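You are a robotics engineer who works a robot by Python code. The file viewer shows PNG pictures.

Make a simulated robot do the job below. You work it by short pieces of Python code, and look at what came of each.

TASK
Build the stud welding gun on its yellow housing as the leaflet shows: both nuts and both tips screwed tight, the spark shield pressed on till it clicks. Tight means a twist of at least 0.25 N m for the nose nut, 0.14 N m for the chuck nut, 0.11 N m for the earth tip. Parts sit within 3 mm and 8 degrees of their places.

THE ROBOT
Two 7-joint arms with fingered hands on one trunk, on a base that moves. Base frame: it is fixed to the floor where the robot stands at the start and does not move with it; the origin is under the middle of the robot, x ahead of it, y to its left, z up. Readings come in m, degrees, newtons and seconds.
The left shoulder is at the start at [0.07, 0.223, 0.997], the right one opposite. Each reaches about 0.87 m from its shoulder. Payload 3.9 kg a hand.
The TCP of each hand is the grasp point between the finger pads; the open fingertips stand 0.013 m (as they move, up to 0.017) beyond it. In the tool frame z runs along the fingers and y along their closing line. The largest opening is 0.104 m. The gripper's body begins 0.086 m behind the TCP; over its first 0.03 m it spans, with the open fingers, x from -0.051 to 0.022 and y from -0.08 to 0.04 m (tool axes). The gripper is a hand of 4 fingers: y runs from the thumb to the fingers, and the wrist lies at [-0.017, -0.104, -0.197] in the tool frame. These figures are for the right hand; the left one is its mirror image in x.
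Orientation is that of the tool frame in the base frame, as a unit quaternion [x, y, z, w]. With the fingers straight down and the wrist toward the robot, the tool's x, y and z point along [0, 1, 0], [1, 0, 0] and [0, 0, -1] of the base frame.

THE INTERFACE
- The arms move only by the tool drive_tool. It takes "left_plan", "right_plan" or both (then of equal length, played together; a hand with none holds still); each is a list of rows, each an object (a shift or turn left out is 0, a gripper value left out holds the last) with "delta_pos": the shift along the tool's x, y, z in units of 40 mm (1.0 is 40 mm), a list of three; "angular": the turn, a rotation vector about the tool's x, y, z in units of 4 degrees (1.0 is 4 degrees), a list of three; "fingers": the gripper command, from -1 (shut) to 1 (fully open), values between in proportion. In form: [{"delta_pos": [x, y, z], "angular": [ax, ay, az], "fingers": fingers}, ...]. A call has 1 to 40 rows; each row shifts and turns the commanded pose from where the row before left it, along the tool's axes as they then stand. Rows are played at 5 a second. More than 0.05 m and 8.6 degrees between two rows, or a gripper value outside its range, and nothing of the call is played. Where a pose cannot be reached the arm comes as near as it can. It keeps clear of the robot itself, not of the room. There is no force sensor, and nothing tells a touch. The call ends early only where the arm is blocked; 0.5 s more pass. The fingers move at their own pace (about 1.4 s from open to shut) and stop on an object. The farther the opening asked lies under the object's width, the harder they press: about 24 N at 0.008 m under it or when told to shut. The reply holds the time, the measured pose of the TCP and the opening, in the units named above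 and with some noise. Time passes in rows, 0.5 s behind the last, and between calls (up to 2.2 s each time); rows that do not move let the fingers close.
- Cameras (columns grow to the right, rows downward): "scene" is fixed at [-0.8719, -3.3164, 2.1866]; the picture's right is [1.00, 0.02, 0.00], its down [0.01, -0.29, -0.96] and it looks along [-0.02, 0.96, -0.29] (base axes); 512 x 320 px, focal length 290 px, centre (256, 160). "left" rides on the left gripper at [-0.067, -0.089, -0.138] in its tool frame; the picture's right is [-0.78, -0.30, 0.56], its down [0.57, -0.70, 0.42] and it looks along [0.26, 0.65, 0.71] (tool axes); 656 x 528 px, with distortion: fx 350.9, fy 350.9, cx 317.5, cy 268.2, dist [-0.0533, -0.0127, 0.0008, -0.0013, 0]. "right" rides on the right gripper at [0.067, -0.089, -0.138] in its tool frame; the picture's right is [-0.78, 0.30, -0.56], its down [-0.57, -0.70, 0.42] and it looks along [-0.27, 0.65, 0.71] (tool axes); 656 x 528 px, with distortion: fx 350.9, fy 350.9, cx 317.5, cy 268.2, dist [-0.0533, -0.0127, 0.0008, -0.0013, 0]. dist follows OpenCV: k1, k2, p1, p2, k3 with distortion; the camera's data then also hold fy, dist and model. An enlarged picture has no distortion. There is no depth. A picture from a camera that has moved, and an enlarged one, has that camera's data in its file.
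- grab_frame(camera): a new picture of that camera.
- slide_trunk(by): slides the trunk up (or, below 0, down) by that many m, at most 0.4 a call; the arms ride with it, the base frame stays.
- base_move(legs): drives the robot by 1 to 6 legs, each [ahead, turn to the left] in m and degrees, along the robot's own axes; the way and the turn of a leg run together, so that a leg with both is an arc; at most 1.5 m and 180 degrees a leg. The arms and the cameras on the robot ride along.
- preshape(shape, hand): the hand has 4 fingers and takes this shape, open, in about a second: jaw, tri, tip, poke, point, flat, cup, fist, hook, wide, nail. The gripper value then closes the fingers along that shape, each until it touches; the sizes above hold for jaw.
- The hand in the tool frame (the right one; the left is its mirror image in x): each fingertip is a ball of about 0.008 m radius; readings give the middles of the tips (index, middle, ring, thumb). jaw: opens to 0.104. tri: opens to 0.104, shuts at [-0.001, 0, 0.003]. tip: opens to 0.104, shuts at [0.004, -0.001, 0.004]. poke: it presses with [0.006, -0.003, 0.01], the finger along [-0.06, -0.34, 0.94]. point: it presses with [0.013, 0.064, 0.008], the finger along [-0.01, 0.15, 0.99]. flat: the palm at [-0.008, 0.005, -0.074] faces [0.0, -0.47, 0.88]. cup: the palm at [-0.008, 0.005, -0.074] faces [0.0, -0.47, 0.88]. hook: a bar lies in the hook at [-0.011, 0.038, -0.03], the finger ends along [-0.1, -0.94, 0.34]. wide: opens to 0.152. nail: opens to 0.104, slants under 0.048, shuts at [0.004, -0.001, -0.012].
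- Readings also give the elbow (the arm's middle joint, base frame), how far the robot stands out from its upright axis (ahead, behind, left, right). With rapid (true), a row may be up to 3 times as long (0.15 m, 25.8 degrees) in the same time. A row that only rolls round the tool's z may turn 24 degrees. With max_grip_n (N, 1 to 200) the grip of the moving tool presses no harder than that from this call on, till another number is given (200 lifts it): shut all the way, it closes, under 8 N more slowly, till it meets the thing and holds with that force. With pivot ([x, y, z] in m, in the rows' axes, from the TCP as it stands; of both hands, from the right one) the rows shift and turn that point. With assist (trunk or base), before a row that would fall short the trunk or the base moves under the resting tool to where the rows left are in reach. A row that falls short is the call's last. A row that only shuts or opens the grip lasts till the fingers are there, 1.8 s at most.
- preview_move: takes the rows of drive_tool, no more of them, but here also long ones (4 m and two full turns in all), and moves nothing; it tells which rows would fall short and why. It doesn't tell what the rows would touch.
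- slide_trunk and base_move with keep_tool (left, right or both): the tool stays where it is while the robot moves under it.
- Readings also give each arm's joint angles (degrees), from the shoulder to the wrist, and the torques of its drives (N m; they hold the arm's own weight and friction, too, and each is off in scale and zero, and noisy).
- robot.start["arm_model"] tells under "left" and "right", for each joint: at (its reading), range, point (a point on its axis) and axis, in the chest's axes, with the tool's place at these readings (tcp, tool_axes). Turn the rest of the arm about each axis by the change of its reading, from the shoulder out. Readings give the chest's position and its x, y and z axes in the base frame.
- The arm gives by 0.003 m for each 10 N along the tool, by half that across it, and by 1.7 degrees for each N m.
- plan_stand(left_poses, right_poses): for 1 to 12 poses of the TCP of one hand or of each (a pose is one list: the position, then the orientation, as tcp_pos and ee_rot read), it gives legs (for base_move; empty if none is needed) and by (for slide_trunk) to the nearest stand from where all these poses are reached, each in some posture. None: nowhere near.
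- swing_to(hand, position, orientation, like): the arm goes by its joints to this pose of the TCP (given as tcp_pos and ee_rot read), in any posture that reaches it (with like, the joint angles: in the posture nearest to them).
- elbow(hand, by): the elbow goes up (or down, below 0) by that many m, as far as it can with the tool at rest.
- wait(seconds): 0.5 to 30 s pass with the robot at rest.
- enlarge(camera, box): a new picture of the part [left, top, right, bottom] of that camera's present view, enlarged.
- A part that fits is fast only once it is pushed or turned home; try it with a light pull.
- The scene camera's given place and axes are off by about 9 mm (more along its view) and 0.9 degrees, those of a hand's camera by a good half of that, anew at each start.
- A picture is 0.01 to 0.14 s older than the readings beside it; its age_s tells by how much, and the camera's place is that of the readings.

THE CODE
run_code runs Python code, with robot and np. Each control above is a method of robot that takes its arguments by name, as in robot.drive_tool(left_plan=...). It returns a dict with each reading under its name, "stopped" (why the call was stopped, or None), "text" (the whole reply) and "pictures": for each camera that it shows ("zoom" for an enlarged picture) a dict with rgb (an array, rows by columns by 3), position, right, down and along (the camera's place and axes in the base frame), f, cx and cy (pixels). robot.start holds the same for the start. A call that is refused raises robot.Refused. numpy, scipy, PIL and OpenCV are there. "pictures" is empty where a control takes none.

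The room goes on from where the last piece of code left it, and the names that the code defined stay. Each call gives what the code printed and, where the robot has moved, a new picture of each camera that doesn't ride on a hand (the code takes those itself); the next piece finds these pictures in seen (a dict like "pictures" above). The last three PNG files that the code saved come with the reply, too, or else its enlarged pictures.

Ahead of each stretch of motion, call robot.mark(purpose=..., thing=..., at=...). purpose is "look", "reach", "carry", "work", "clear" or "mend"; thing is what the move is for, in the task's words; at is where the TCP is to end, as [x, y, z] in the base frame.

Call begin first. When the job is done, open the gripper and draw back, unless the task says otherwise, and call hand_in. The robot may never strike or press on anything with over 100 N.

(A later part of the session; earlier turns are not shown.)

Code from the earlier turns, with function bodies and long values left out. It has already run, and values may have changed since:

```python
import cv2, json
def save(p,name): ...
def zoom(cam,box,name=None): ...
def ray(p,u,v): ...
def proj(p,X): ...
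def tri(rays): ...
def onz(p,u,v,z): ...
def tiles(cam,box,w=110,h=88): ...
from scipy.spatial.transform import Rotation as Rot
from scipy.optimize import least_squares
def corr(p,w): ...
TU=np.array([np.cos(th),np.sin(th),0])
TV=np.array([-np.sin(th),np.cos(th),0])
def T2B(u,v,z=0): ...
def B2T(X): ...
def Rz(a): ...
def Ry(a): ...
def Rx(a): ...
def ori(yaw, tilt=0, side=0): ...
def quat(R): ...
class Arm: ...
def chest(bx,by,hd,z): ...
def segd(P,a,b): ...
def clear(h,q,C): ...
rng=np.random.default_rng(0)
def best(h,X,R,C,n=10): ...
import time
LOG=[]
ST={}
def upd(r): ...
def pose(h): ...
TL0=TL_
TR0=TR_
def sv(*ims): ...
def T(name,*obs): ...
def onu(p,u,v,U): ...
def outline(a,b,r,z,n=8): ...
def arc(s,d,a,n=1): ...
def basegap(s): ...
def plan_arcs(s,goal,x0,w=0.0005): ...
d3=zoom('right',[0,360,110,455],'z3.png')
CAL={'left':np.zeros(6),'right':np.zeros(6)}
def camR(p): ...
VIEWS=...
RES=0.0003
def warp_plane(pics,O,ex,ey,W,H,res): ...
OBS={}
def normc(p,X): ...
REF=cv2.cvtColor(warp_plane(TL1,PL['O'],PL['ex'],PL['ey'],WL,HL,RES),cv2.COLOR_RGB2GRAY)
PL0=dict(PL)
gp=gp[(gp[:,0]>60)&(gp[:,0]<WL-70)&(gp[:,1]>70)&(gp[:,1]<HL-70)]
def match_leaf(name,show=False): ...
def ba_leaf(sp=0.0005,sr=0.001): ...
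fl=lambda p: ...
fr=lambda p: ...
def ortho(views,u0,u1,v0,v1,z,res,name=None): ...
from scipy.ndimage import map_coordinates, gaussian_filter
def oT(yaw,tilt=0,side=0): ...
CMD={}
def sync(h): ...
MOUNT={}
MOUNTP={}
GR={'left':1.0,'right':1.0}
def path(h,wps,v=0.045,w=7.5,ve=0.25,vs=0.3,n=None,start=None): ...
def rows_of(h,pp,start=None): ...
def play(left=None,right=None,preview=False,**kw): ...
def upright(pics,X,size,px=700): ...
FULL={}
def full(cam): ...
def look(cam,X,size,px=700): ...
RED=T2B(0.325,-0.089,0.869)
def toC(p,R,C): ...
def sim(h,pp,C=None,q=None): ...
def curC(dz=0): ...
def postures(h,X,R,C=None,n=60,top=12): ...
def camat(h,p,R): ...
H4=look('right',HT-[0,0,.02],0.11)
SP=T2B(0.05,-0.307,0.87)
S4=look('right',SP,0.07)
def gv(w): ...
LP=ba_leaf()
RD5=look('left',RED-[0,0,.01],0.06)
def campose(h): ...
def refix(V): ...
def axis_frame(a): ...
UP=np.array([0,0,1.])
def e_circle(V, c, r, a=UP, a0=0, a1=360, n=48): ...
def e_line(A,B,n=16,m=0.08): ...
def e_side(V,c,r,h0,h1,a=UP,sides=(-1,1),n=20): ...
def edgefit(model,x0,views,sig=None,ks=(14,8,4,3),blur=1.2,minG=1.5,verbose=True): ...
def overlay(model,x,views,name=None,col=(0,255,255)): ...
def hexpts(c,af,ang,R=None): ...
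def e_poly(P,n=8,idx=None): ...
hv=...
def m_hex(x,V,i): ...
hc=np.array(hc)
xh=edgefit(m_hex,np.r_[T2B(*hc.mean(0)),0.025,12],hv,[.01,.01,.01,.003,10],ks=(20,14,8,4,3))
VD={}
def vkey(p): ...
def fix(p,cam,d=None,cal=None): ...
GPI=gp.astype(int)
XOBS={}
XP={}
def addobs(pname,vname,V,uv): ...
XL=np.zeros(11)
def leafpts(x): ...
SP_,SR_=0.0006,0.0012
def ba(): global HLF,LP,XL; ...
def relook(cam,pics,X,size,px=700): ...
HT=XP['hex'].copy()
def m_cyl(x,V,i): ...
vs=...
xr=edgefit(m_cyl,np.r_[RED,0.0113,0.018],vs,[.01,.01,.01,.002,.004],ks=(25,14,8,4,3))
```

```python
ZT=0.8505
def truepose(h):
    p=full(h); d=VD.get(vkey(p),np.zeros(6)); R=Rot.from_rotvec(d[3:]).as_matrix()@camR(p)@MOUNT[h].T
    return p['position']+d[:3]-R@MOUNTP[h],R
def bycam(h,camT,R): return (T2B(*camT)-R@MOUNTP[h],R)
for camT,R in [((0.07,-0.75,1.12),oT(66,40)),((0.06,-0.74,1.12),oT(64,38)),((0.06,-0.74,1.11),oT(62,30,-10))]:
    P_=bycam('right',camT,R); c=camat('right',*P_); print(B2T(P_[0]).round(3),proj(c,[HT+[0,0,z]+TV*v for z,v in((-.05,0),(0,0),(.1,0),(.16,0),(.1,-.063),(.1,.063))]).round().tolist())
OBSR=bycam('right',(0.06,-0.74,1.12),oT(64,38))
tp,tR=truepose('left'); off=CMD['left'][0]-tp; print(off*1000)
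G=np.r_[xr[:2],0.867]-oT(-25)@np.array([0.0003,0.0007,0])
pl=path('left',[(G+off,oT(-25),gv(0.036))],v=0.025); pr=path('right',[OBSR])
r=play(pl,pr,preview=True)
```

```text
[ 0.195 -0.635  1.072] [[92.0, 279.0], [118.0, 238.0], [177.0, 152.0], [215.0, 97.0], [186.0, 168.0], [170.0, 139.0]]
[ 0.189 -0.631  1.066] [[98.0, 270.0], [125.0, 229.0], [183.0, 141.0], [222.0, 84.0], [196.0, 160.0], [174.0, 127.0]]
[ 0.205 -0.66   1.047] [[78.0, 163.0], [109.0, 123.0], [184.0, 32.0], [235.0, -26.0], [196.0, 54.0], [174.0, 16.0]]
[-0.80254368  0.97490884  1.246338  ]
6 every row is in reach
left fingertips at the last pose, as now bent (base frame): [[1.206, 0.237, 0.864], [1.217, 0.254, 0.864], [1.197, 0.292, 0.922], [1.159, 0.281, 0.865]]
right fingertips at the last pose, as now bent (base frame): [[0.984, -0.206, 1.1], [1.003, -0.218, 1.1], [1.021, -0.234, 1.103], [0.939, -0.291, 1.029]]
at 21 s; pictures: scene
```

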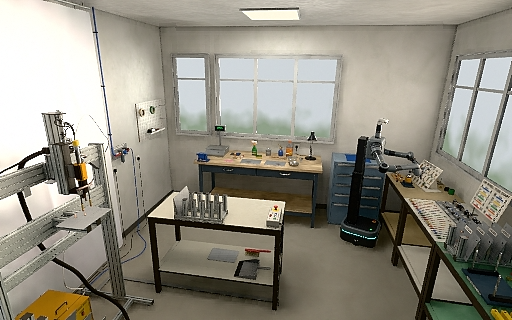

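```python
def leafXY(G,x=None):
    x=XL if x is None else x
    Gn=(G-[750,535])/750; O=x[:3]; R=Rot.from_rotvec(x[3:6]).as_matrix(); h=x[6:11]; w=1+h[3]*Gn[:,0]+h[4]*Gn[:,1]
    a=((1+h[0])*Gn[:,0]+h[2]*Gn[:,1])/w*750*RES; b=(1+h[1])*Gn[:,1]/w*750*RES
    return PL0['O']+750*RES*PL0['ex']+535*RES*PL0['ey']+O+a[:,None]*(R@PL0['ex'])+b[:,None]*(R@PL0['ey'])
_g=np.stack(np.meshgrid(np.arange(-30,31),np.arange(-30,31)),-1).reshape(-1,2)
def localize(cam,quiet=False):
    raw=full(cam); P=fix(raw,cam); 
    if vkey(raw) in VD: return VD[vkey(raw)]
    c=(LP-P['position'])@camR(P); uv=proj(P,LP); vis=(c[:,2]>0.03)&(np.hypot(c[:,0],c[:,1])<1.3*c[:,2])&(uv[:,0]>8)&(uv[:,0]<648)&(uv[:,1]>8)&(uv[:,1]<520)
    nrm=np.cross(PL0['ex'],-PL0['ey']); vis&=((P['position']-LP)@nrm>0.2*np.linalg.norm(P['position']-LP,axis=1))
    if vis.sum()<12: print('leaflet not in view'); return None
    lo=uv[vis].min(0)-15; hi=uv[vis].max(0)+15; w=float(np.clip(max(hi-lo)/1.7,110,330))
    pics=tiles(cam,[max(lo[0],0),max(lo[1],0),min(hi[0],656),min(hi[1],528)],w=w,h=w*0.8); ps=[fix(p,cam) for p in pics]; gs=[cv2.cvtColor(p['rgb'],cv2.COLOR_RGB2GRAY) for p in ps]
    U=np.stack([proj(p,LP) for p in ps]); M=np.minimum(np.minimum(U[...,0],655-U[...,0]),np.minimum(U[...,1],526-U[...,1])); ids=[];pts=[]
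    for i in rng.permutation(np.where(vis)[0])[:220]:
        b=M[:,i].argmax()
        if M[b,i]<15: continue
        x,y=GPI[i]; m=proj(ps[b],leafXY(GPI[i]+_g)).reshape(61,61,2).astype(np.float32); s=cv2.remap(gs[b],m[...,0],m[...,1],cv2.INTER_LINEAR)
        c=cv2.matchTemplate(s,REF[y-18:y+19,x-18:x+19],cv2.TM_CCOEFF_NORMED); j,k=np.unravel_index(c.argmax(),c.shape)
        if c.max()<0.88 or j in(0,24) or k in(0,24): continue
        dx=0.5*(c[j,k-1]-c[j,k+1])/(c[j,k-1]-2*c[j,k]+c[j,k+1]); dy=0.5*(c[j-1,k]-c[j+1,k])/(c[j-1,k]-2*c[j,k]+c[j+1,k])
        ids.append(i); pts.append([x+k-12+dx,y+j-12+dy])
    if len(ids)<10: print('few matches',len(ids)); return None
    ids=np.array(ids); o=normc(ps[0],leafXY(np.array(pts))); R0_=camR(P); t0=P['position']
    def f(d):
        q=(LP[ids]-t0-d[:3])@(Rot.from_rotvec(d[3:]).as_matrix()@R0_); sg=np.hypot(0.0001,0.00006/q[:,2:])*1.5*np.sqrt(max(1,len(ids)/100))
        return np.r_[((q[:,:2]/q[:,2:]-o)/sg).ravel(),d[:3]/SP_,d[3:]/SR_]
    s=least_squares(f,np.zeros(6),x_scale=0.001,loss='soft_l1'); good=np.abs(f(s.x)[:-6].reshape(-1,2)).max(1)<2.5
    ids,o=ids[good],o[good]; s=least_squares(f,s.x,x_scale=0.001); d=s.x
    VD[vkey(raw)]=d; nm='%s%.1f'%(cam[0],ST['time']); VIEWS[nm]=(cam,[{k:v for k,v in pics[0].items()}]); OBS[nm]=(ids,o)
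    if not quiet: print('loc',nm,len(ids),'rms %.2f'%np.sqrt((s.fun[:-6]**2).mean()),(d[:3]*1000).round(2),np.degrees(d[3:]).round(3))
    return d
def report(h):
    tp,tR=truepose(h); print(h,'true-cmd mm',((tp-CMD[h][0])*1000).round(1),'deg',np.degrees(Rot.from_matrix(tR@CMD[h][1].T).as_rotvec()).round(2)); return tp,tR
def tips(h,tp=None,tR=None):
    if tp is None: tp,tR=truepose(h)
    return tp+np.array(ST[h+'_fingertips'])@tR.T
def draw_balls(V,P,r=0.008,col=(255,255,0),im=None):
    im=V['rgb'].copy() if im is None else im
    for X in P:
        u=proj(V,X)[0]; rr=V['f']*r/np.linalg.norm(X-V['position']); cv2.circle(im,(int(u[0]),int(u[1])),int(rr),col,1,cv2.LINE_AA)
    return im
play(pl,pr); localize('left'); localize('right'); tp,tR=report('left'); report('right')
V=look('left',xr[:3]-[0,0,.005],0.075); x=edgefit(m_cyl,xr,[V],[.002,.002,.002,0,0]); print(((x-xr)*1000).round(2),'in tool',(tR.T@(x[:3]-tp)*1000).round(2),ST['left_fingertips'])
H6=look('right',HT,0.08)
sv(('z1.png',np.hstack([draw_balls(V,tips('left'),im=overlay(m_cyl,x,[V])),overlay(m_hex,np.r_[HT,xh[3:]],[H6])])),('r.png',FULL['right']['rgb']))
```

```text
left t 23.1 T [ 0.3253 -0.0872  0.8686] err mm [-1.6  0.9  0.4] deg [-0.05  0.1  -0.31] open 0.0365 q [-8.4, 46.1, -4.9, 97.6, 42.6, -46.8, 3.9] elb [-0.1   0.06  1.12]
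right t 23.1 T [ 0.1886 -0.6325  1.0672] err mm [-0.3 -1.6  0.9] deg [-0.13 -0.21 -0.04] open 0.1038 q [35.9, 50.7, -30.4, 86.0, 130.1, -62.8, -74.9] elb [-0.23 -0.8   1.19]
loc l23.1 31 rms 0.55 [ 1.35 -1.87 -0.54] [-0.052 -0.062 -0.11 ]
loc r23.1 193 rms 0.39 [ 0.46 -0.96 -0.09] [-0.063 -0.072 -0.   ]
left true-cmd mm [-1.2 -0.1  0.6] deg [-0.05 -0.05 -0.1 ]
right true-cmd mm [ 0.3 -2.2  0.4] deg [-0.   -0.29 -0.01]
fit inliers 0.50 med px 0.58
[-0.31 -0.08  0.46  0.    0.  ] in tool [0.43 2.65 0.87] [[-0.0091, 0.0261, 0.004], [0.0109, 0.0255, 0.003], [0.0307, -0.0067, -0.0543], [0.0001, -0.0266, 0.0027]]
at 23 s; pictures: scene, z1.png, r.png
```

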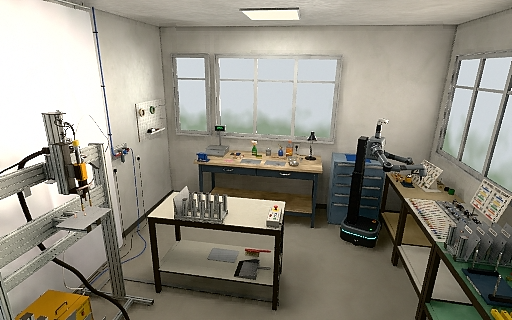

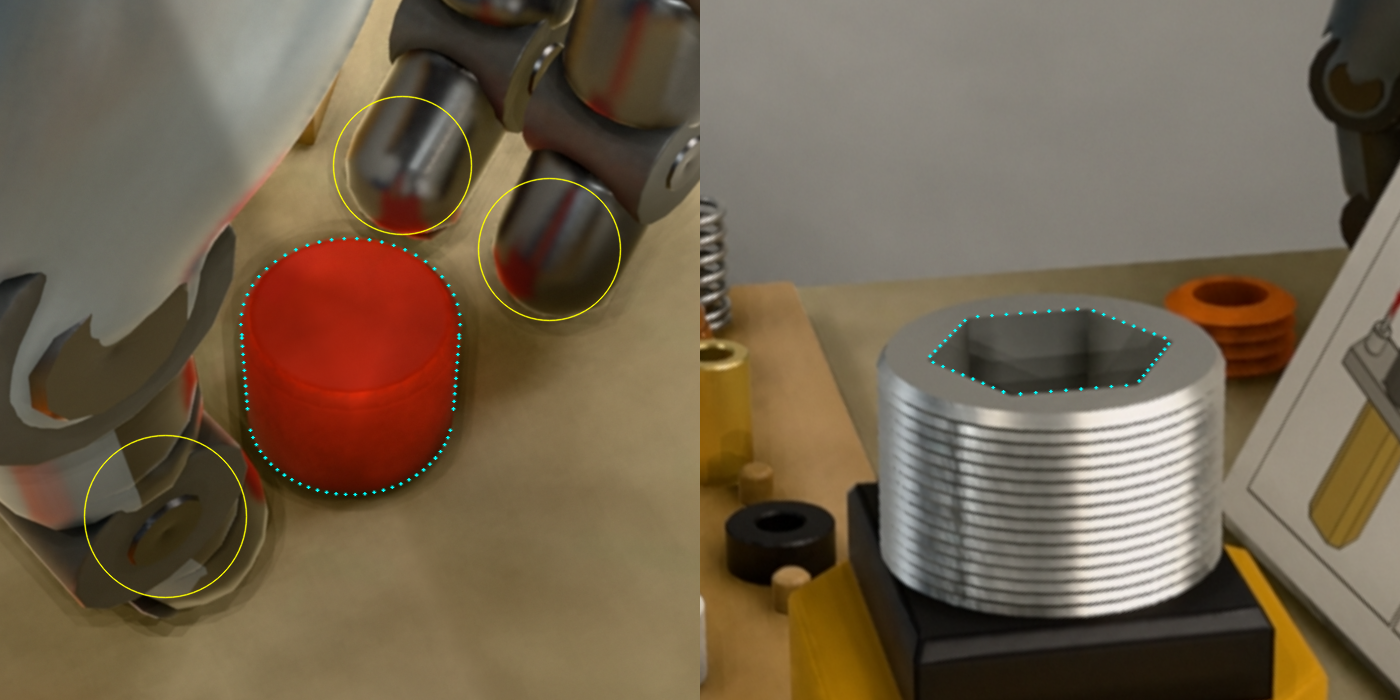

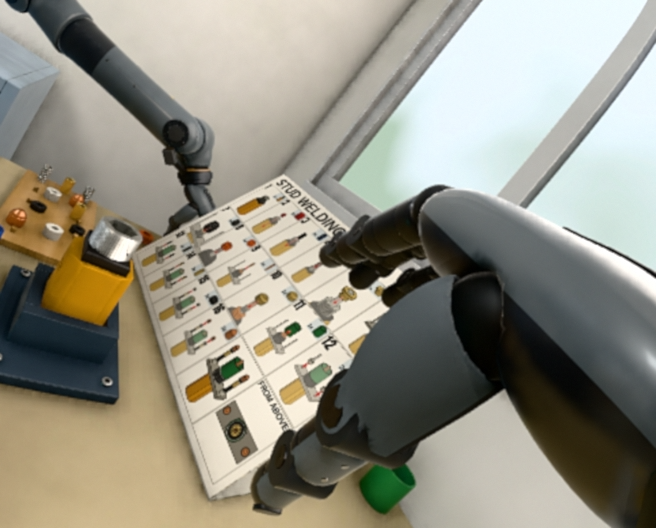

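```python
def grip(h,g): p,R=CMD[h]; return [(p.copy(),R,g)]
def shut(h,pre=None,N=10,g=-1):
    pp=list(pre or []); e=pp[-1] if pp else (CMD[h][0],CMD[h][1]); pp.append((np.array(e[0]),e[1],g)); r=play(**{h:pp},max_grip_n=N); print('tips',(np.array(ST[h+'_fingertips'])*1000).round(1).tolist()); return r
R_=CMD['left'][1]
shut('left',path('left',[(CMD['left'][0]+R_@[0.0004,0.0015,0.002],)]))
localize('left'); tp,tR=report('left')
V=look('left',xr[:3]-[0,0,.005],0.06); x=edgefit(m_cyl,xr,[V],[.002,.002,.0005,0,0]); print(((x-xr)*1000).round(2),'in tool',(tR.T@(x[:3]-tp)*1000).round(2))
sv(('z1.png',draw_balls(V,tips('left'),im=overlay(m_cyl,x,[V]))))
```

```text
left t 24.9 T [ 0.3275 -0.0871  0.8652] err mm [-0.9  1.1 -1. ] deg [ 0.    0.   -0.31] open 0.0165 q [-8.0, 46.1, -5.1, 96.8, 42.7, -46.6, 3.6] elb [-0.1   0.06  1.12]
tips [[-8.4, 14.5, 4.5], [11.4, 12.8, 3.1], [30.1, -6.8, -58.7], [0.0, -18.5, 1.8]]
loc l24.9 31 rms 0.51 [-0.04 -1.03 -0.27] [ 0.051 -0.055 -0.08 ]
left true-cmd mm [-0.5  0.6  0.5] deg [ 0.   -0.05 -0.13]
fit inliers 0.36 med px 0.42
[ 0.29  0.58 -0.37  0.    0.  ] in tool [-0.09  1.06 -0.44]
at 25 s; pictures: scene, z1.png
```

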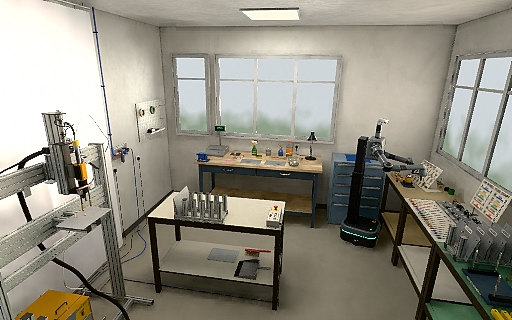

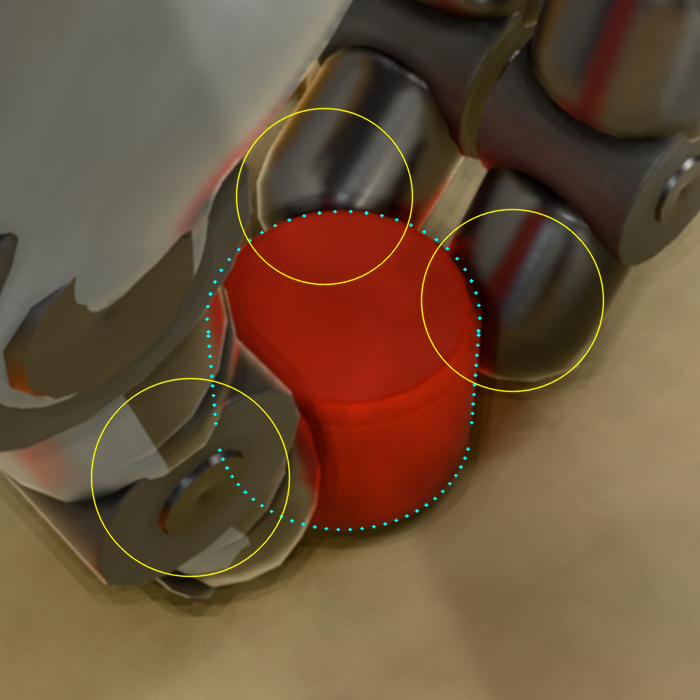

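```python
def m_cylT(x,V,i,top=(80,280),bot=(-80,80)):
    # x: bottom centre, tilt u,v, r, h
    a=UP+x[3]*TU+x[4]*TV; a=a/np.linalg.norm(a); c=x[:3]; r,h=x[5],x[6]
    return [e_circle(V,c+a*h,r,a,*top,24),e_circle(V,c,r,a,*bot,30)]+e_side(V,c,r,h*0.1,h*0.9,a,n=14)
inh=tR.T@(x[:3]-UP*x[4]-tp)
tgt=HT+[0,0,0.007]-oT(-25)@inh
robot.mark(purpose='carry',thing='red buffer (step 2)',at=tgt.round(3).tolist())
p0=CMD['left'][0]
play(path('left',[(p0+[0,0,.03],),(T2B(0.25,-0.10,0.98),),(T2B(0.155,-0.27,1.04),),(tgt+[0,0,.012]+0.012*TV,),(tgt,)]))
def two(X,size,px=600):
    localize('left'); localize('right'); return [look('left',X,size,px),look('right',X,size,px)]
VV=two(HT+[0,0,.008],0.07); tp,tR=report('left')
x0=np.r_[tp+tR@inh,0,0,xr[3],xr[4]]
x=edgefit(m_cylT,x0,VV,[.002,.002,.002,.05,.05,0,0]); print('part-hex T mm',(B2T(x[:3])-B2T(HT)).round(4)*1000,'tilt',np.degrees(x[3:5]).round(1))
both=lambda x_,V,i:m_cylT(x_,V,i)+m_hex(np.r_[HT,xh[3:]],V,i)
overlay(both,x,VV,'z1.png'); sv(('l.png',FULL['left']['rgb']))
```

```text
left t 28.7 T [ 0.1381 -0.3968  1.0109] err mm [-3.4 -0.8  0.8] deg [ 0.05 -0.1  -0.21] open 0.0139 q [-2.2, 12.5, -36.2, 130.6, -11.8, -90.4, 32.1] elb [-0.14 -0.1   1.04]
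loc l28.7 111 rms 0.80 [-0.69 -0.5  -1.48] [-0.072 -0.068 -0.008]
loc r28.7 191 rms 0.40 [ 0.59 -0.93 -0.04] [-0.067 -0.072  0.006]
left true-cmd mm [-2.1 -0.8  1.6] deg [ 0.09 -0.2   0.01]
fit inliers 0.44 med px 0.39
part-hex T mm [-2.8 -0.6  9.2] tilt [-0.3 -5.7]
at 29 s; pictures: scene, z1.png, l.png
```

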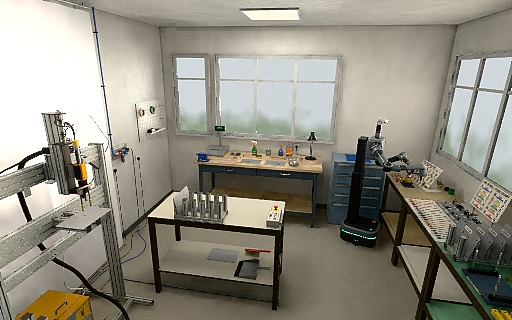

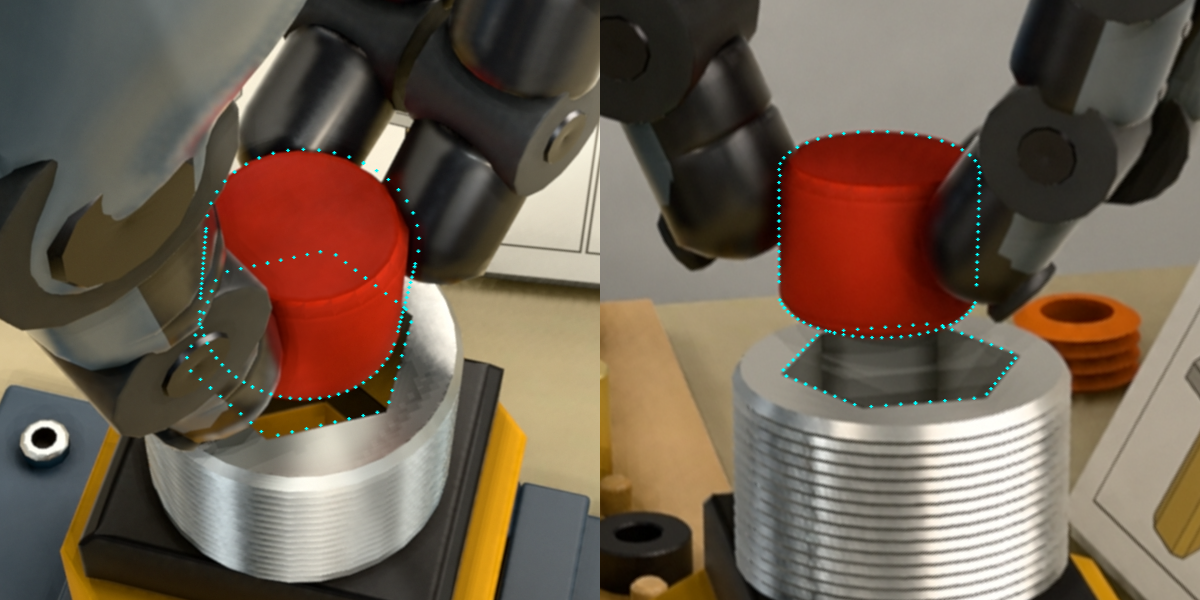

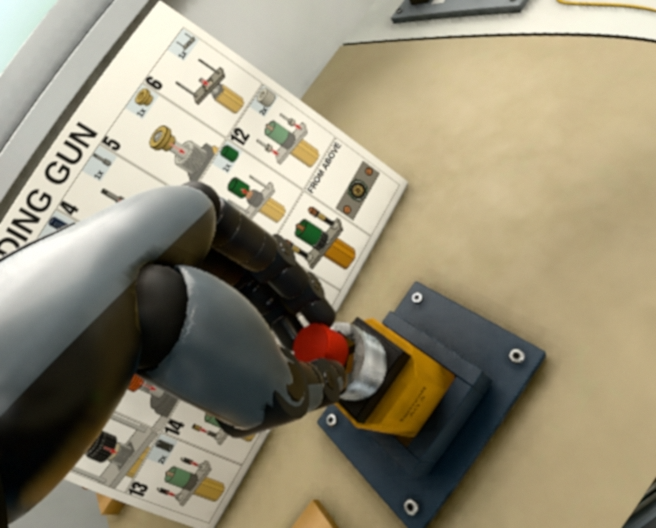

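```python
def featV(V,fn):
    W=dict(V); f=fn(V['rgb'].astype(np.float32)); W['rgb']=np.stack([f,0*f,0*f],-1); return W
redf=lambda a:np.clip((a[...,0]-np.maximum(a[...,1],a[...,2])-35)*3,0,120)
def snapview(V,model,x,free=(1,1,0),ks=(8,5,3)):
    # shift a view sideways so that a known fixed feature sits where the model says
    def m(y,W,i): 
        s=y[0]*W['right']+y[1]*W['down']; return [(P+s,Tn) for P,Tn in model(x,W,i)]
    y=edgefit(m,[0,0],[V],[.001,.001],ks=ks,verbose=False); W=dict(V); W['position']=V['position']-(y[0]*V['right']+y[1]*V['down']); print('snap',V['cam'],(y*1000).round(2)); return W
xh=np.r_[HT,0.02475,-0.78]
VV2=[snapview(V,m_hex,xh) for V in VV]
x=edgefit(m_cylT,np.r_[x[:3],0,0,xr[3],xr[4]],[featV(V,redf) for V in VV2],[.002,.002,.002,.03,.03,0,0],ks=(10,6,4,3)); print('part-hex T mm',(B2T(x[:3])-B2T(HT)).round(4)*1000,'tilt',np.degrees(x[3:5]).round(1))
overlay(both,x,VV2,'z1.png'); print(np.array(ST['left_fingertips'])*1000,(tips('left')[:,2]-x[2])*1000)
```

```text
snap left [-0.02  0.25]
snap right [0.21 0.11]
fit inliers 0.38 med px 0.35
part-hex T mm [-2.7 -0.3  9.2] tilt [-0.7 -5.2]
[[ -7.6  13.2   3.9]
 [ 11.6  12.5   4.2]
 [ 30.   -4.3 -63.7]
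 [ -0.2 -18.6   2.7]] [10.70869007 10.47004633 78.39442753 11.86605259]
at 29 s; pictures: z1.png
```

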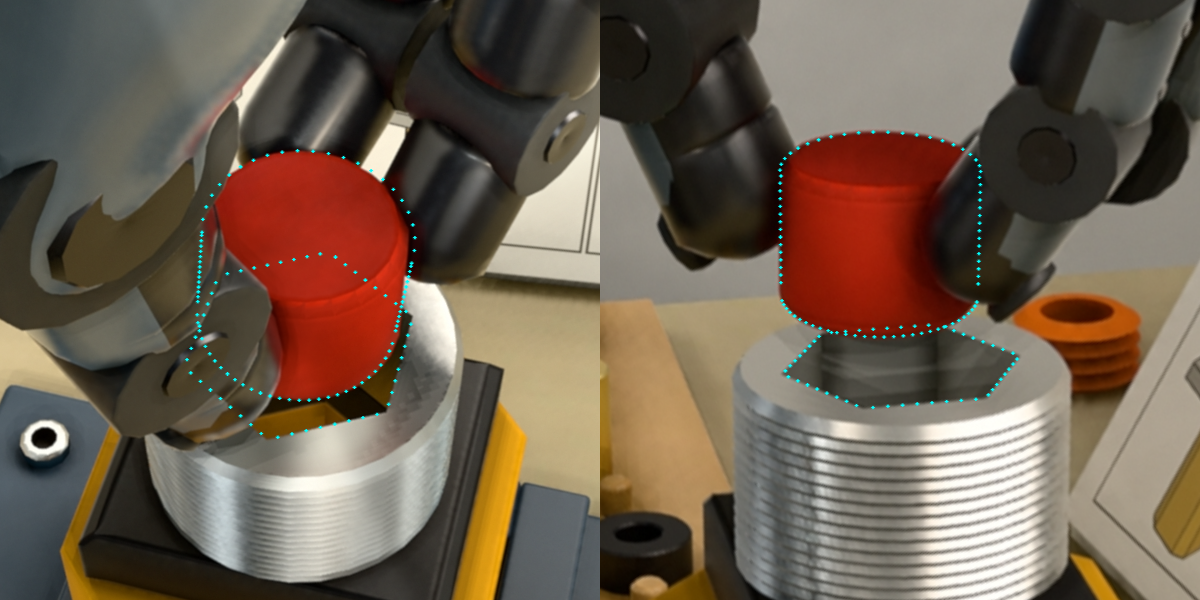

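```python
def dT(u,v,z): return (u*TU+v*TV+z*UP)/1000
p0=CMD['left'][0]
play(path('left',[(p0+dT(2.5,0.4,-3),),(p0+dT(2.7,0.5,-8.5),)],v=0.008))
VV=two(HT+[0,0,.005],0.06); tp,tR=report('left'); VV2=VV
x1=edgefit(m_cylT,np.r_[x[:3]+dT(2.7,.5,-8.5),x[3:]],[featV(V,redf) for V in VV2],[.002,.002,.002,.03,.03,0,0],ks=(10,6,4,3)); print('part-hex T mm',(B2T(x1[:3])-B2T(HT)).round(4)*1000,'tilt',np.degrees(x1[3:5]).round(1))
overlay(both,x1,VV2,'z1.png')
```

```text
left t 30.0 T [ 0.1417 -0.3936  1.0014] err mm [-2.   1.7 -0.2] deg [-0.05 -0.15 -0.21] open 0.0139 q [-3.2, 13.1, -35.8, 129.8, -11.5, -88.3, 32.0] elb [-0.14 -0.1   1.04]
loc l30.0 123 rms 0.72 [-0.54 -0.61 -1.06] [-0.078 -0.04  -0.091]
loc r30.0 187 rms 0.39 [ 0.53 -1.03 -0.14] [-0.061 -0.083  0.006]
left true-cmd mm [-1.6  1.5  0.4] deg [-0.02 -0.2  -0.04]
fit inliers 0.21 med px 0.35
part-hex T mm [-0.2 -0.2  0.3] tilt [ 0.2 -4.6]
at 30 s; pictures: scene, z1.png
```

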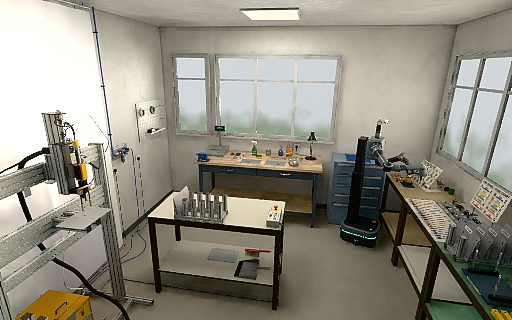

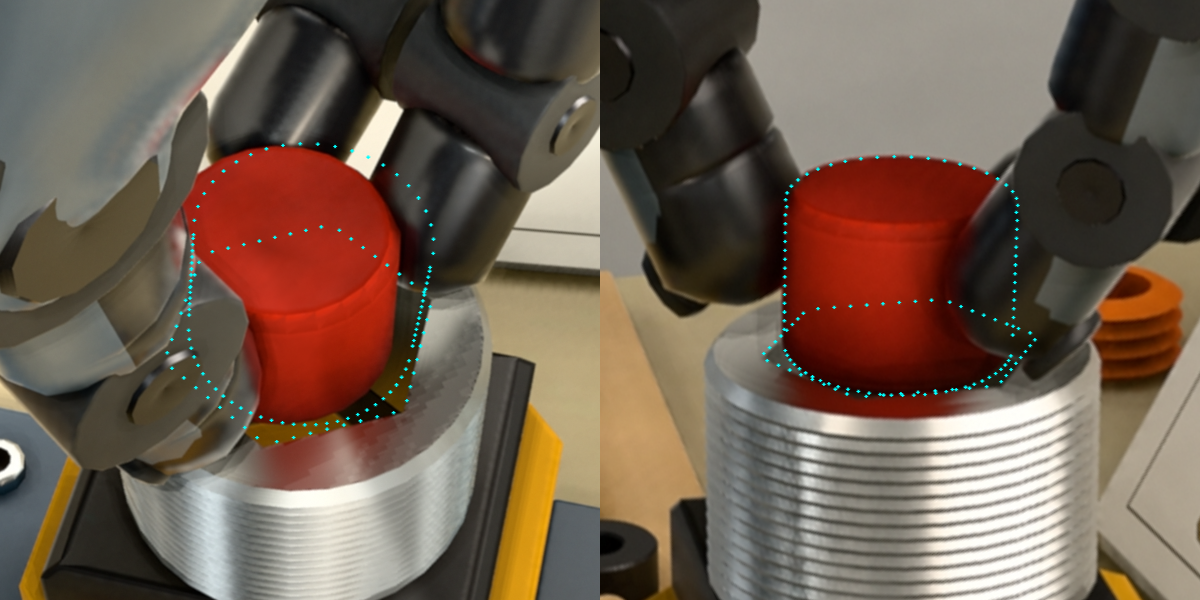

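```python
x1=edgefit(m_cylT,np.r_[x[:3]+dT(2.7,2.8,-9.5),x[3:]],[featV(V,redf) for V in VV2],[.002,.002,.002,.03,.03,0,0],ks=(14,10,6,4,3)); print('part-hex T mm',(B2T(x1[:3])-B2T(HT)).round(4)*1000,'tilt',np.degrees(x1[3:5]).round(1))
overlay(both,x1,VV2,'z1.png')
for l in LOG[-4:]: print(l['time'],l['left_tcp_pos'],l['left_joint torques'],l['chest position'])
```

```text
fit inliers 0.26 med px 0.34
part-hex T mm [ 0.3  2.2 -0.6] tilt [-0.5 -5.8]
23.1 [1.1857, 0.263, 0.8686] [7.06, 11.32, 6.04, 5.49, -1.06, 0.78, 0.16] [0.52, 0.132, 1.3235]
24.9 [1.1878, 0.2627, 0.8652] [7.64, 10.57, 6.03, 5.28, -0.98, 0.73, 0.13] [0.5201, 0.132, 1.3235]
28.7 [0.9523, -0.0135, 1.0109] [7.23, -1.28, 0.5, 7.04, -1.27, 0.54, 0.18] [0.5193, 0.1327, 1.3247]
30.0 [0.9564, -0.0109, 1.0014] [6.95, -1.19, 0.29, 6.81, -1.33, 0.46, 0.17] [0.5196, 0.133, 1.3247]
at 30 s; pictures: z1.png
```

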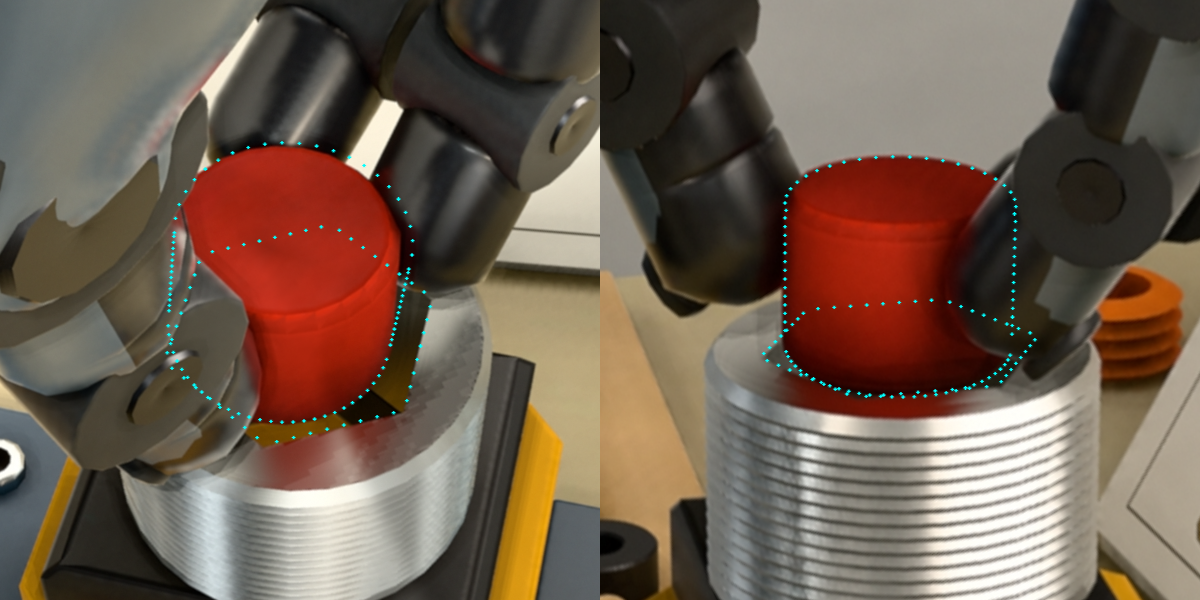

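```python
p0=CMD['left'][0]
play([(p0+dT(-0.2,-2.1,0.6),CMD['left'][1],-1),(p0+dT(-0.2,-2.1,-0.5),CMD['left'][1],-1)])
VV=two(HT+[0,0,.005],0.06); tp,tR=report('left')
xx=np.r_[HT,0,0,xr[3],xr[4]+0.0006]
overlay(both,xx,VV,'z1.png')
```

```text
left t 30.9 T [ 0.1409 -0.3955  1.0009] err mm [-2.6  1.9 -0.2] deg [-0.05 -0.15 -0.21] open 0.0139 q [-3.0, 12.9, -36.1, 129.5, -11.8, -88.3, 32.2] elb [-0.14 -0.1   1.04]
loc l30.9 118 rms 0.78 [-1.03 -0.58 -0.39] [-0.098 -0.047 -0.073]
loc r30.9 187 rms 0.36 [ 0.52 -1.04 -0.23] [-0.056 -0.087 -0.001]
left true-cmd mm [-2.   1.4  0.8] deg [-0.03 -0.22 -0.02]
at 31 s; pictures: scene, z1.png
```

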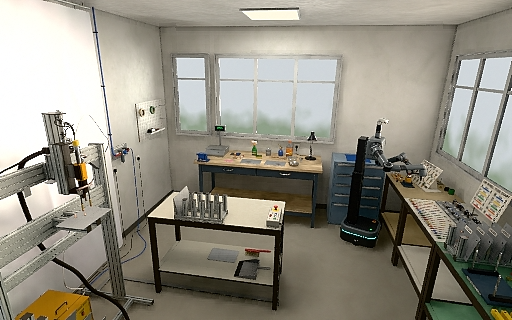

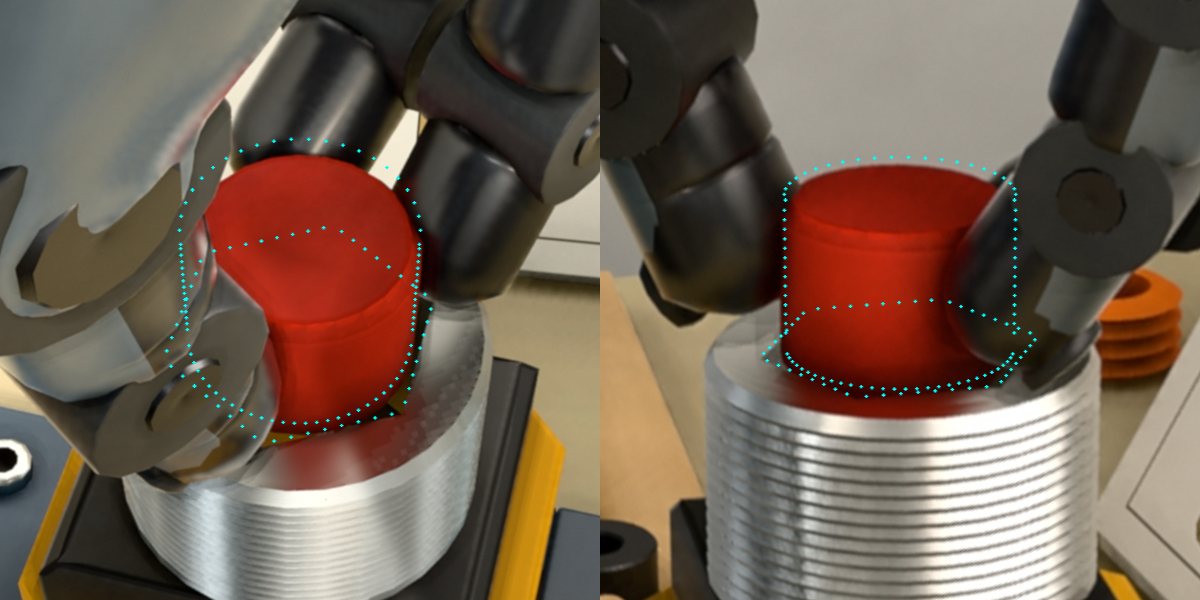

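```python
p0=CMD['left'][0]; R_=CMD['left'][1]; p1=p0+dT(0.3,0,-0.5)
robot.mark(purpose='clear',thing='red buffer (step 2)',at=(p1+[0,0,.04]).round(3).tolist())
pp=[(p1,R_,-1),(p1,R_,gv(0.036))]; GR['left']=gv(0.036)
pp+=path('left',[(p1+[0,0,.02],),(p1+dT(-30,35,45),None,gv(0.042))],start=[p1,R_],ve=0.12)
play(pp)
VV=two(HT+[0,0,-.005],0.07); tp,tR=report('left'); sv(('z1.png',np.hstack([V['rgb'] for V in VV])),('l.png',FULL['left']['rgb']))
```

```text
left t 33.7 T [ 0.1124 -0.3626  1.0459] err mm [-1.7 -0.3  0.3] deg [ 0.01 -0.26 -0.05] open 0.0401 q [-6.3, 14.1, -36.1, 141.5, -12.4, -96.5, 29.7] elb [-0.15 -0.09  1.04]
loc l33.7 94 rms 0.80 [ 0.35  0.08 -0.71] [-0.077 -0.093  0.023]
loc r33.7 195 rms 0.37 [ 0.51 -0.97 -0.09] [-0.061 -0.087  0.007]
left true-cmd mm [-2.3  0.6  1.3] deg [-0.11 -0.28 -0.04]
at 34 s; pictures: scene, z1.png, l.png
```

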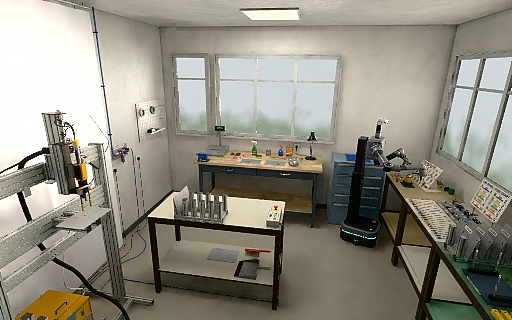

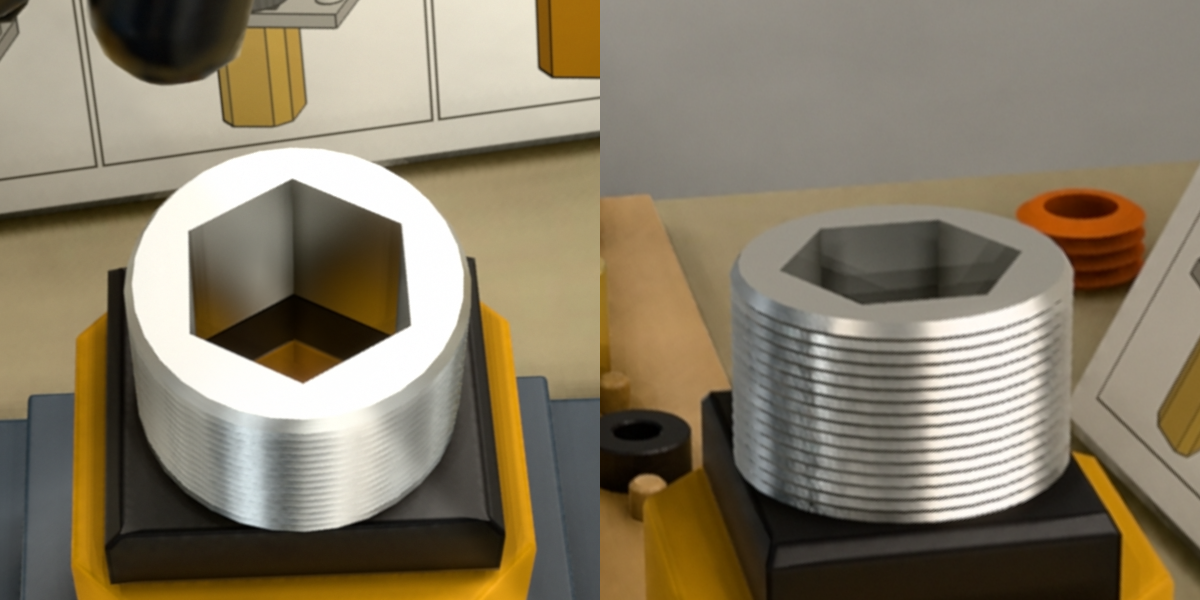

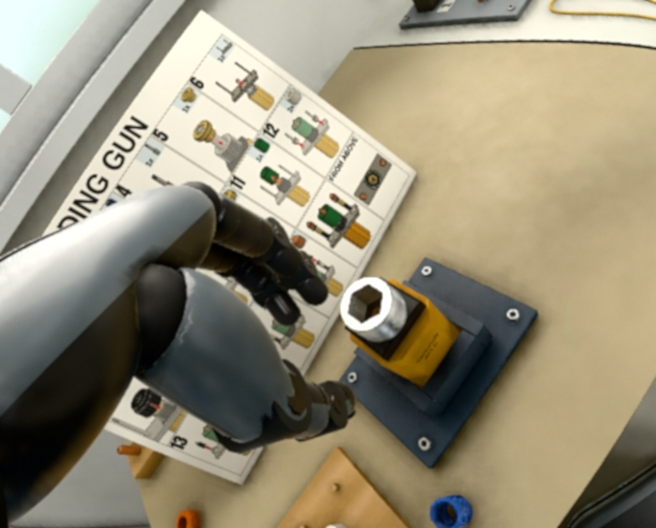

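```python
def look(cam,X,size,px=700):
    P=fix(full(cam),cam); X=np.array(X,float); a=X-P['position']; a/=np.linalg.norm(a)
    r=np.cross(a,[0,0,1.]); r/=np.linalg.norm(r); d=np.cross(a,r)
    uv=proj(P,[X+r*i*size/2+d*j*size/2 for i in(-1,1) for j in(-1,1)]); lo=np.maximum(uv.min(0)-4,0); hi=np.minimum(uv.max(0)+4,[656,528])
    w,h=hi-lo; k=1 if max(w/656,h/528)<0.3 else 2; ps=[]
    for i in range(k):
        for j in range(k):
            W=max(w/k*(1.15 if k>1 else 1),h/k*(1.15 if k>1 else 1)*656/528,100); W=min(W,656); H=W*528/656
            c=lo+np.array([(i+.5)*w/k,(j+.5)*h/k]); x0=np.clip(c[0]-W/2,0,656-W); y0=np.clip(c[1]-H/2,0,528-H)
            ps.append(zoom(cam,[x0,y0,x0+W,y0+H]))
    V=relook(cam,ps,X,size,px); V['time']=ST['time']; V['name']='%s%.1f'%(cam[0],ST['time']); return V
HV33=[look(c,HT-[0,0,.015],0.09,800) for c in('left','right')]; SP33=look('left',SP,0.07)
for V in HV33:
    x=edgefit(m_hex,xh,[V],[.01,.01,0,.001,3],ks=(10,6,4,3)); print(B2T(x[:3]).round(4),x[3:].round(5)); addobs('hex',V['name'],V,proj(V,x[:3])[0])
for k in('r28.7','r30.0','r30.9','r23.1'): OBS.pop(k,None)
t0=time.time(); ba(); print(time.time()-t0); HT=XP['hex'].copy(); xh[:3]=HT
```

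```text
fit inliers 0.90 med px 0.07
[ 0.1419 -0.3957  0.9879] [ 0.02483 -0.85947]
fit inliers 0.83 med px 0.11
[ 0.1423 -0.3963  0.9879] [ 0.02478 -0.82365]
L0 0.53 [-0.56  0.56 -0.09] [ 0.02  -0.026  0.125] [('hex', [0.0, 0.02])]
R0 0.67 [ 0.05 -0.11 -0.43] [0.093 0.045 0.072] [('hex', [-0.04, 0.01])]
L1 0.27 [0.6  0.03 0.4 ] [0.035 0.004 0.014] [('hex', [0.12, 0.02])]
R1 0.69 [ 0.28 -1.03  0.05] [ 0.021 -0.016 -0.03 ] [('hex', [-0.01, -0.11])]
R2 0.28 [-0.32  0.02  0.23] [-0.068  0.02  -0.094] []
L3 0.45 [ 0.19  0.64 -0.49] [ 0.013  0.062 -0.021] []
R3 0.56 [0.03 0.18 0.49] [-0.042 -0.065  0.102] [('hex', [-0.02, -0.08])]
R4 0.47 [-0.15  1.08 -0.07] [-0.045 -0.041 -0.013] [('hex', [0.01, 0.04])]
R5 0.53 [ 0.09  0.33 -0.21] [0.077 0.068 0.   ] []
L5 0.53 [-0.53 -0.68  1.51] [0.076 0.079 0.027] []
l23.1 0.53 [ 1.17 -1.09  0.11] [-0.016 -0.023 -0.09 ] []
l24.9 0.51 [-0.27 -0.24  0.37] [ 0.085 -0.024 -0.047] []
l28.7 0.81 [-0.27  0.05 -0.92] [-0.03  -0.008  0.032] []
l30.0 0.77 [-0.13 -0.02 -0.5 ] [-0.039  0.022 -0.054] []
l30.9 0.8 [-0.67 -0.04  0.07] [-0.053 -0.004 -0.031] []
l33.7 0.77 [ 0.8   0.44 -0.07] [-0.028 -0.021  0.073] [('hex', [-0.02, -0.21])]
r33.7 0.5 [ 0.27 -0.57  0.01] [-0.016 -0.062  0.002] [('hex', [-0.05, -0.06])]
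left [ 1.44 -3.01  2.77] [ 0.036 -0.084  0.527] sd [0.77 1.22 0.85]
right [ 2.4  -4.07  6.2 ] [ 0.365 -0.141  0.288] sd [1.19 0.73 0.72]
hex [ 0.1419 -0.3957  0.9879] [0.6  0.82 1.29]
2.3921334743499756
at 34 s; pictures: 343_zoom.png, 345_zoom.png, 347_zoom.png
```

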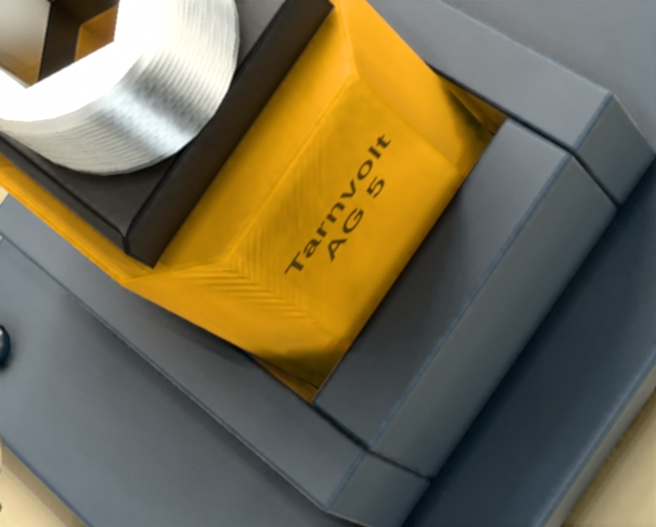

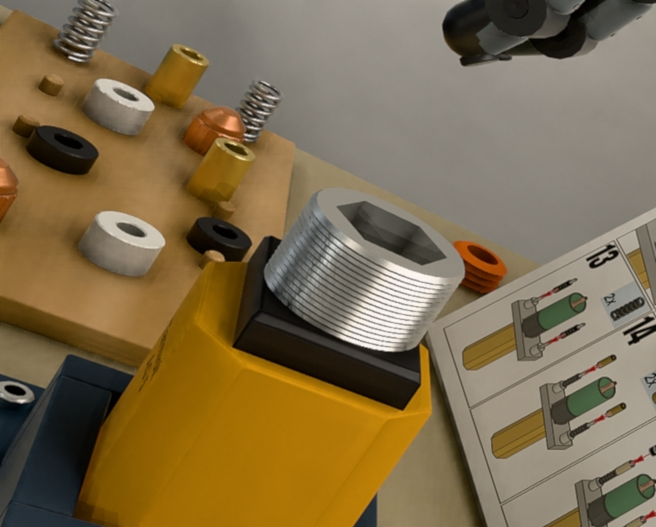

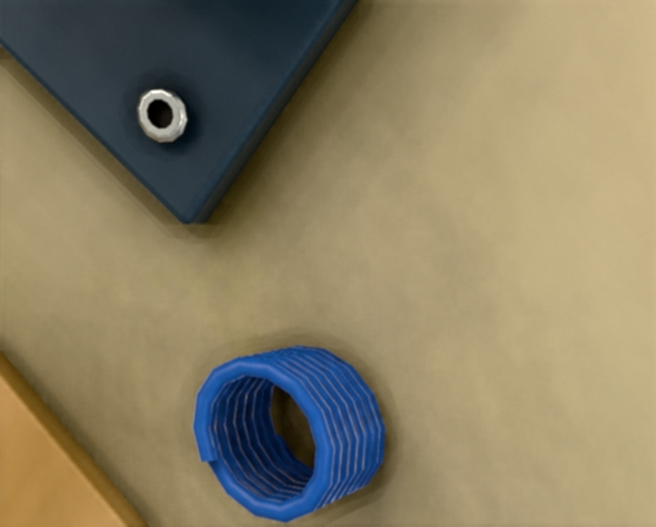

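```python
def rl(V,X,size,px=500): return relook(V['cam'],V['raw'],X,size,px)
SP=T2B(0.052,-0.309,0.872)
vs=[rl(S4,SP,0.07),rl(SP33,SP,0.07),relook(*VIEWS['L0'],SP,0.07,500)]
xs=edgefit(m_cyl,np.r_[SP+[0,0,.02],0.011,0.042],vs,[.01,.01,.01,.002,.004],ks=(25,14,8,4,3),blur=2); print(B2T(xs[:3]),xs[3:])
overlay(m_cyl,xs,vs,'z1.png')
hv=[rl(V,HT-[0,0,.015],0.09,750) for V in HV33]
def rect(c,a,b,ang): R=Rz(ang-9); return np.array([c+R@[i*a/2,j*b/2,0] for i,j in((1,1),(-1,1),(-1,-1),(1,-1))])
for nm,o in {'seat FR bottom':[(504,563),(775,597)],'seat FR top':[(504,530),(772,547)]}.items(): pass
sv(('z2.png',np.hstack([V['rgb'] for V in hv])))
```

```text
fit inliers 0.37 med px 0.38
[ 0.05061241 -0.30513971  0.88977482] [0.01084656 0.0369695 ]
at 34 s; pictures: z1.png, z2.png
```

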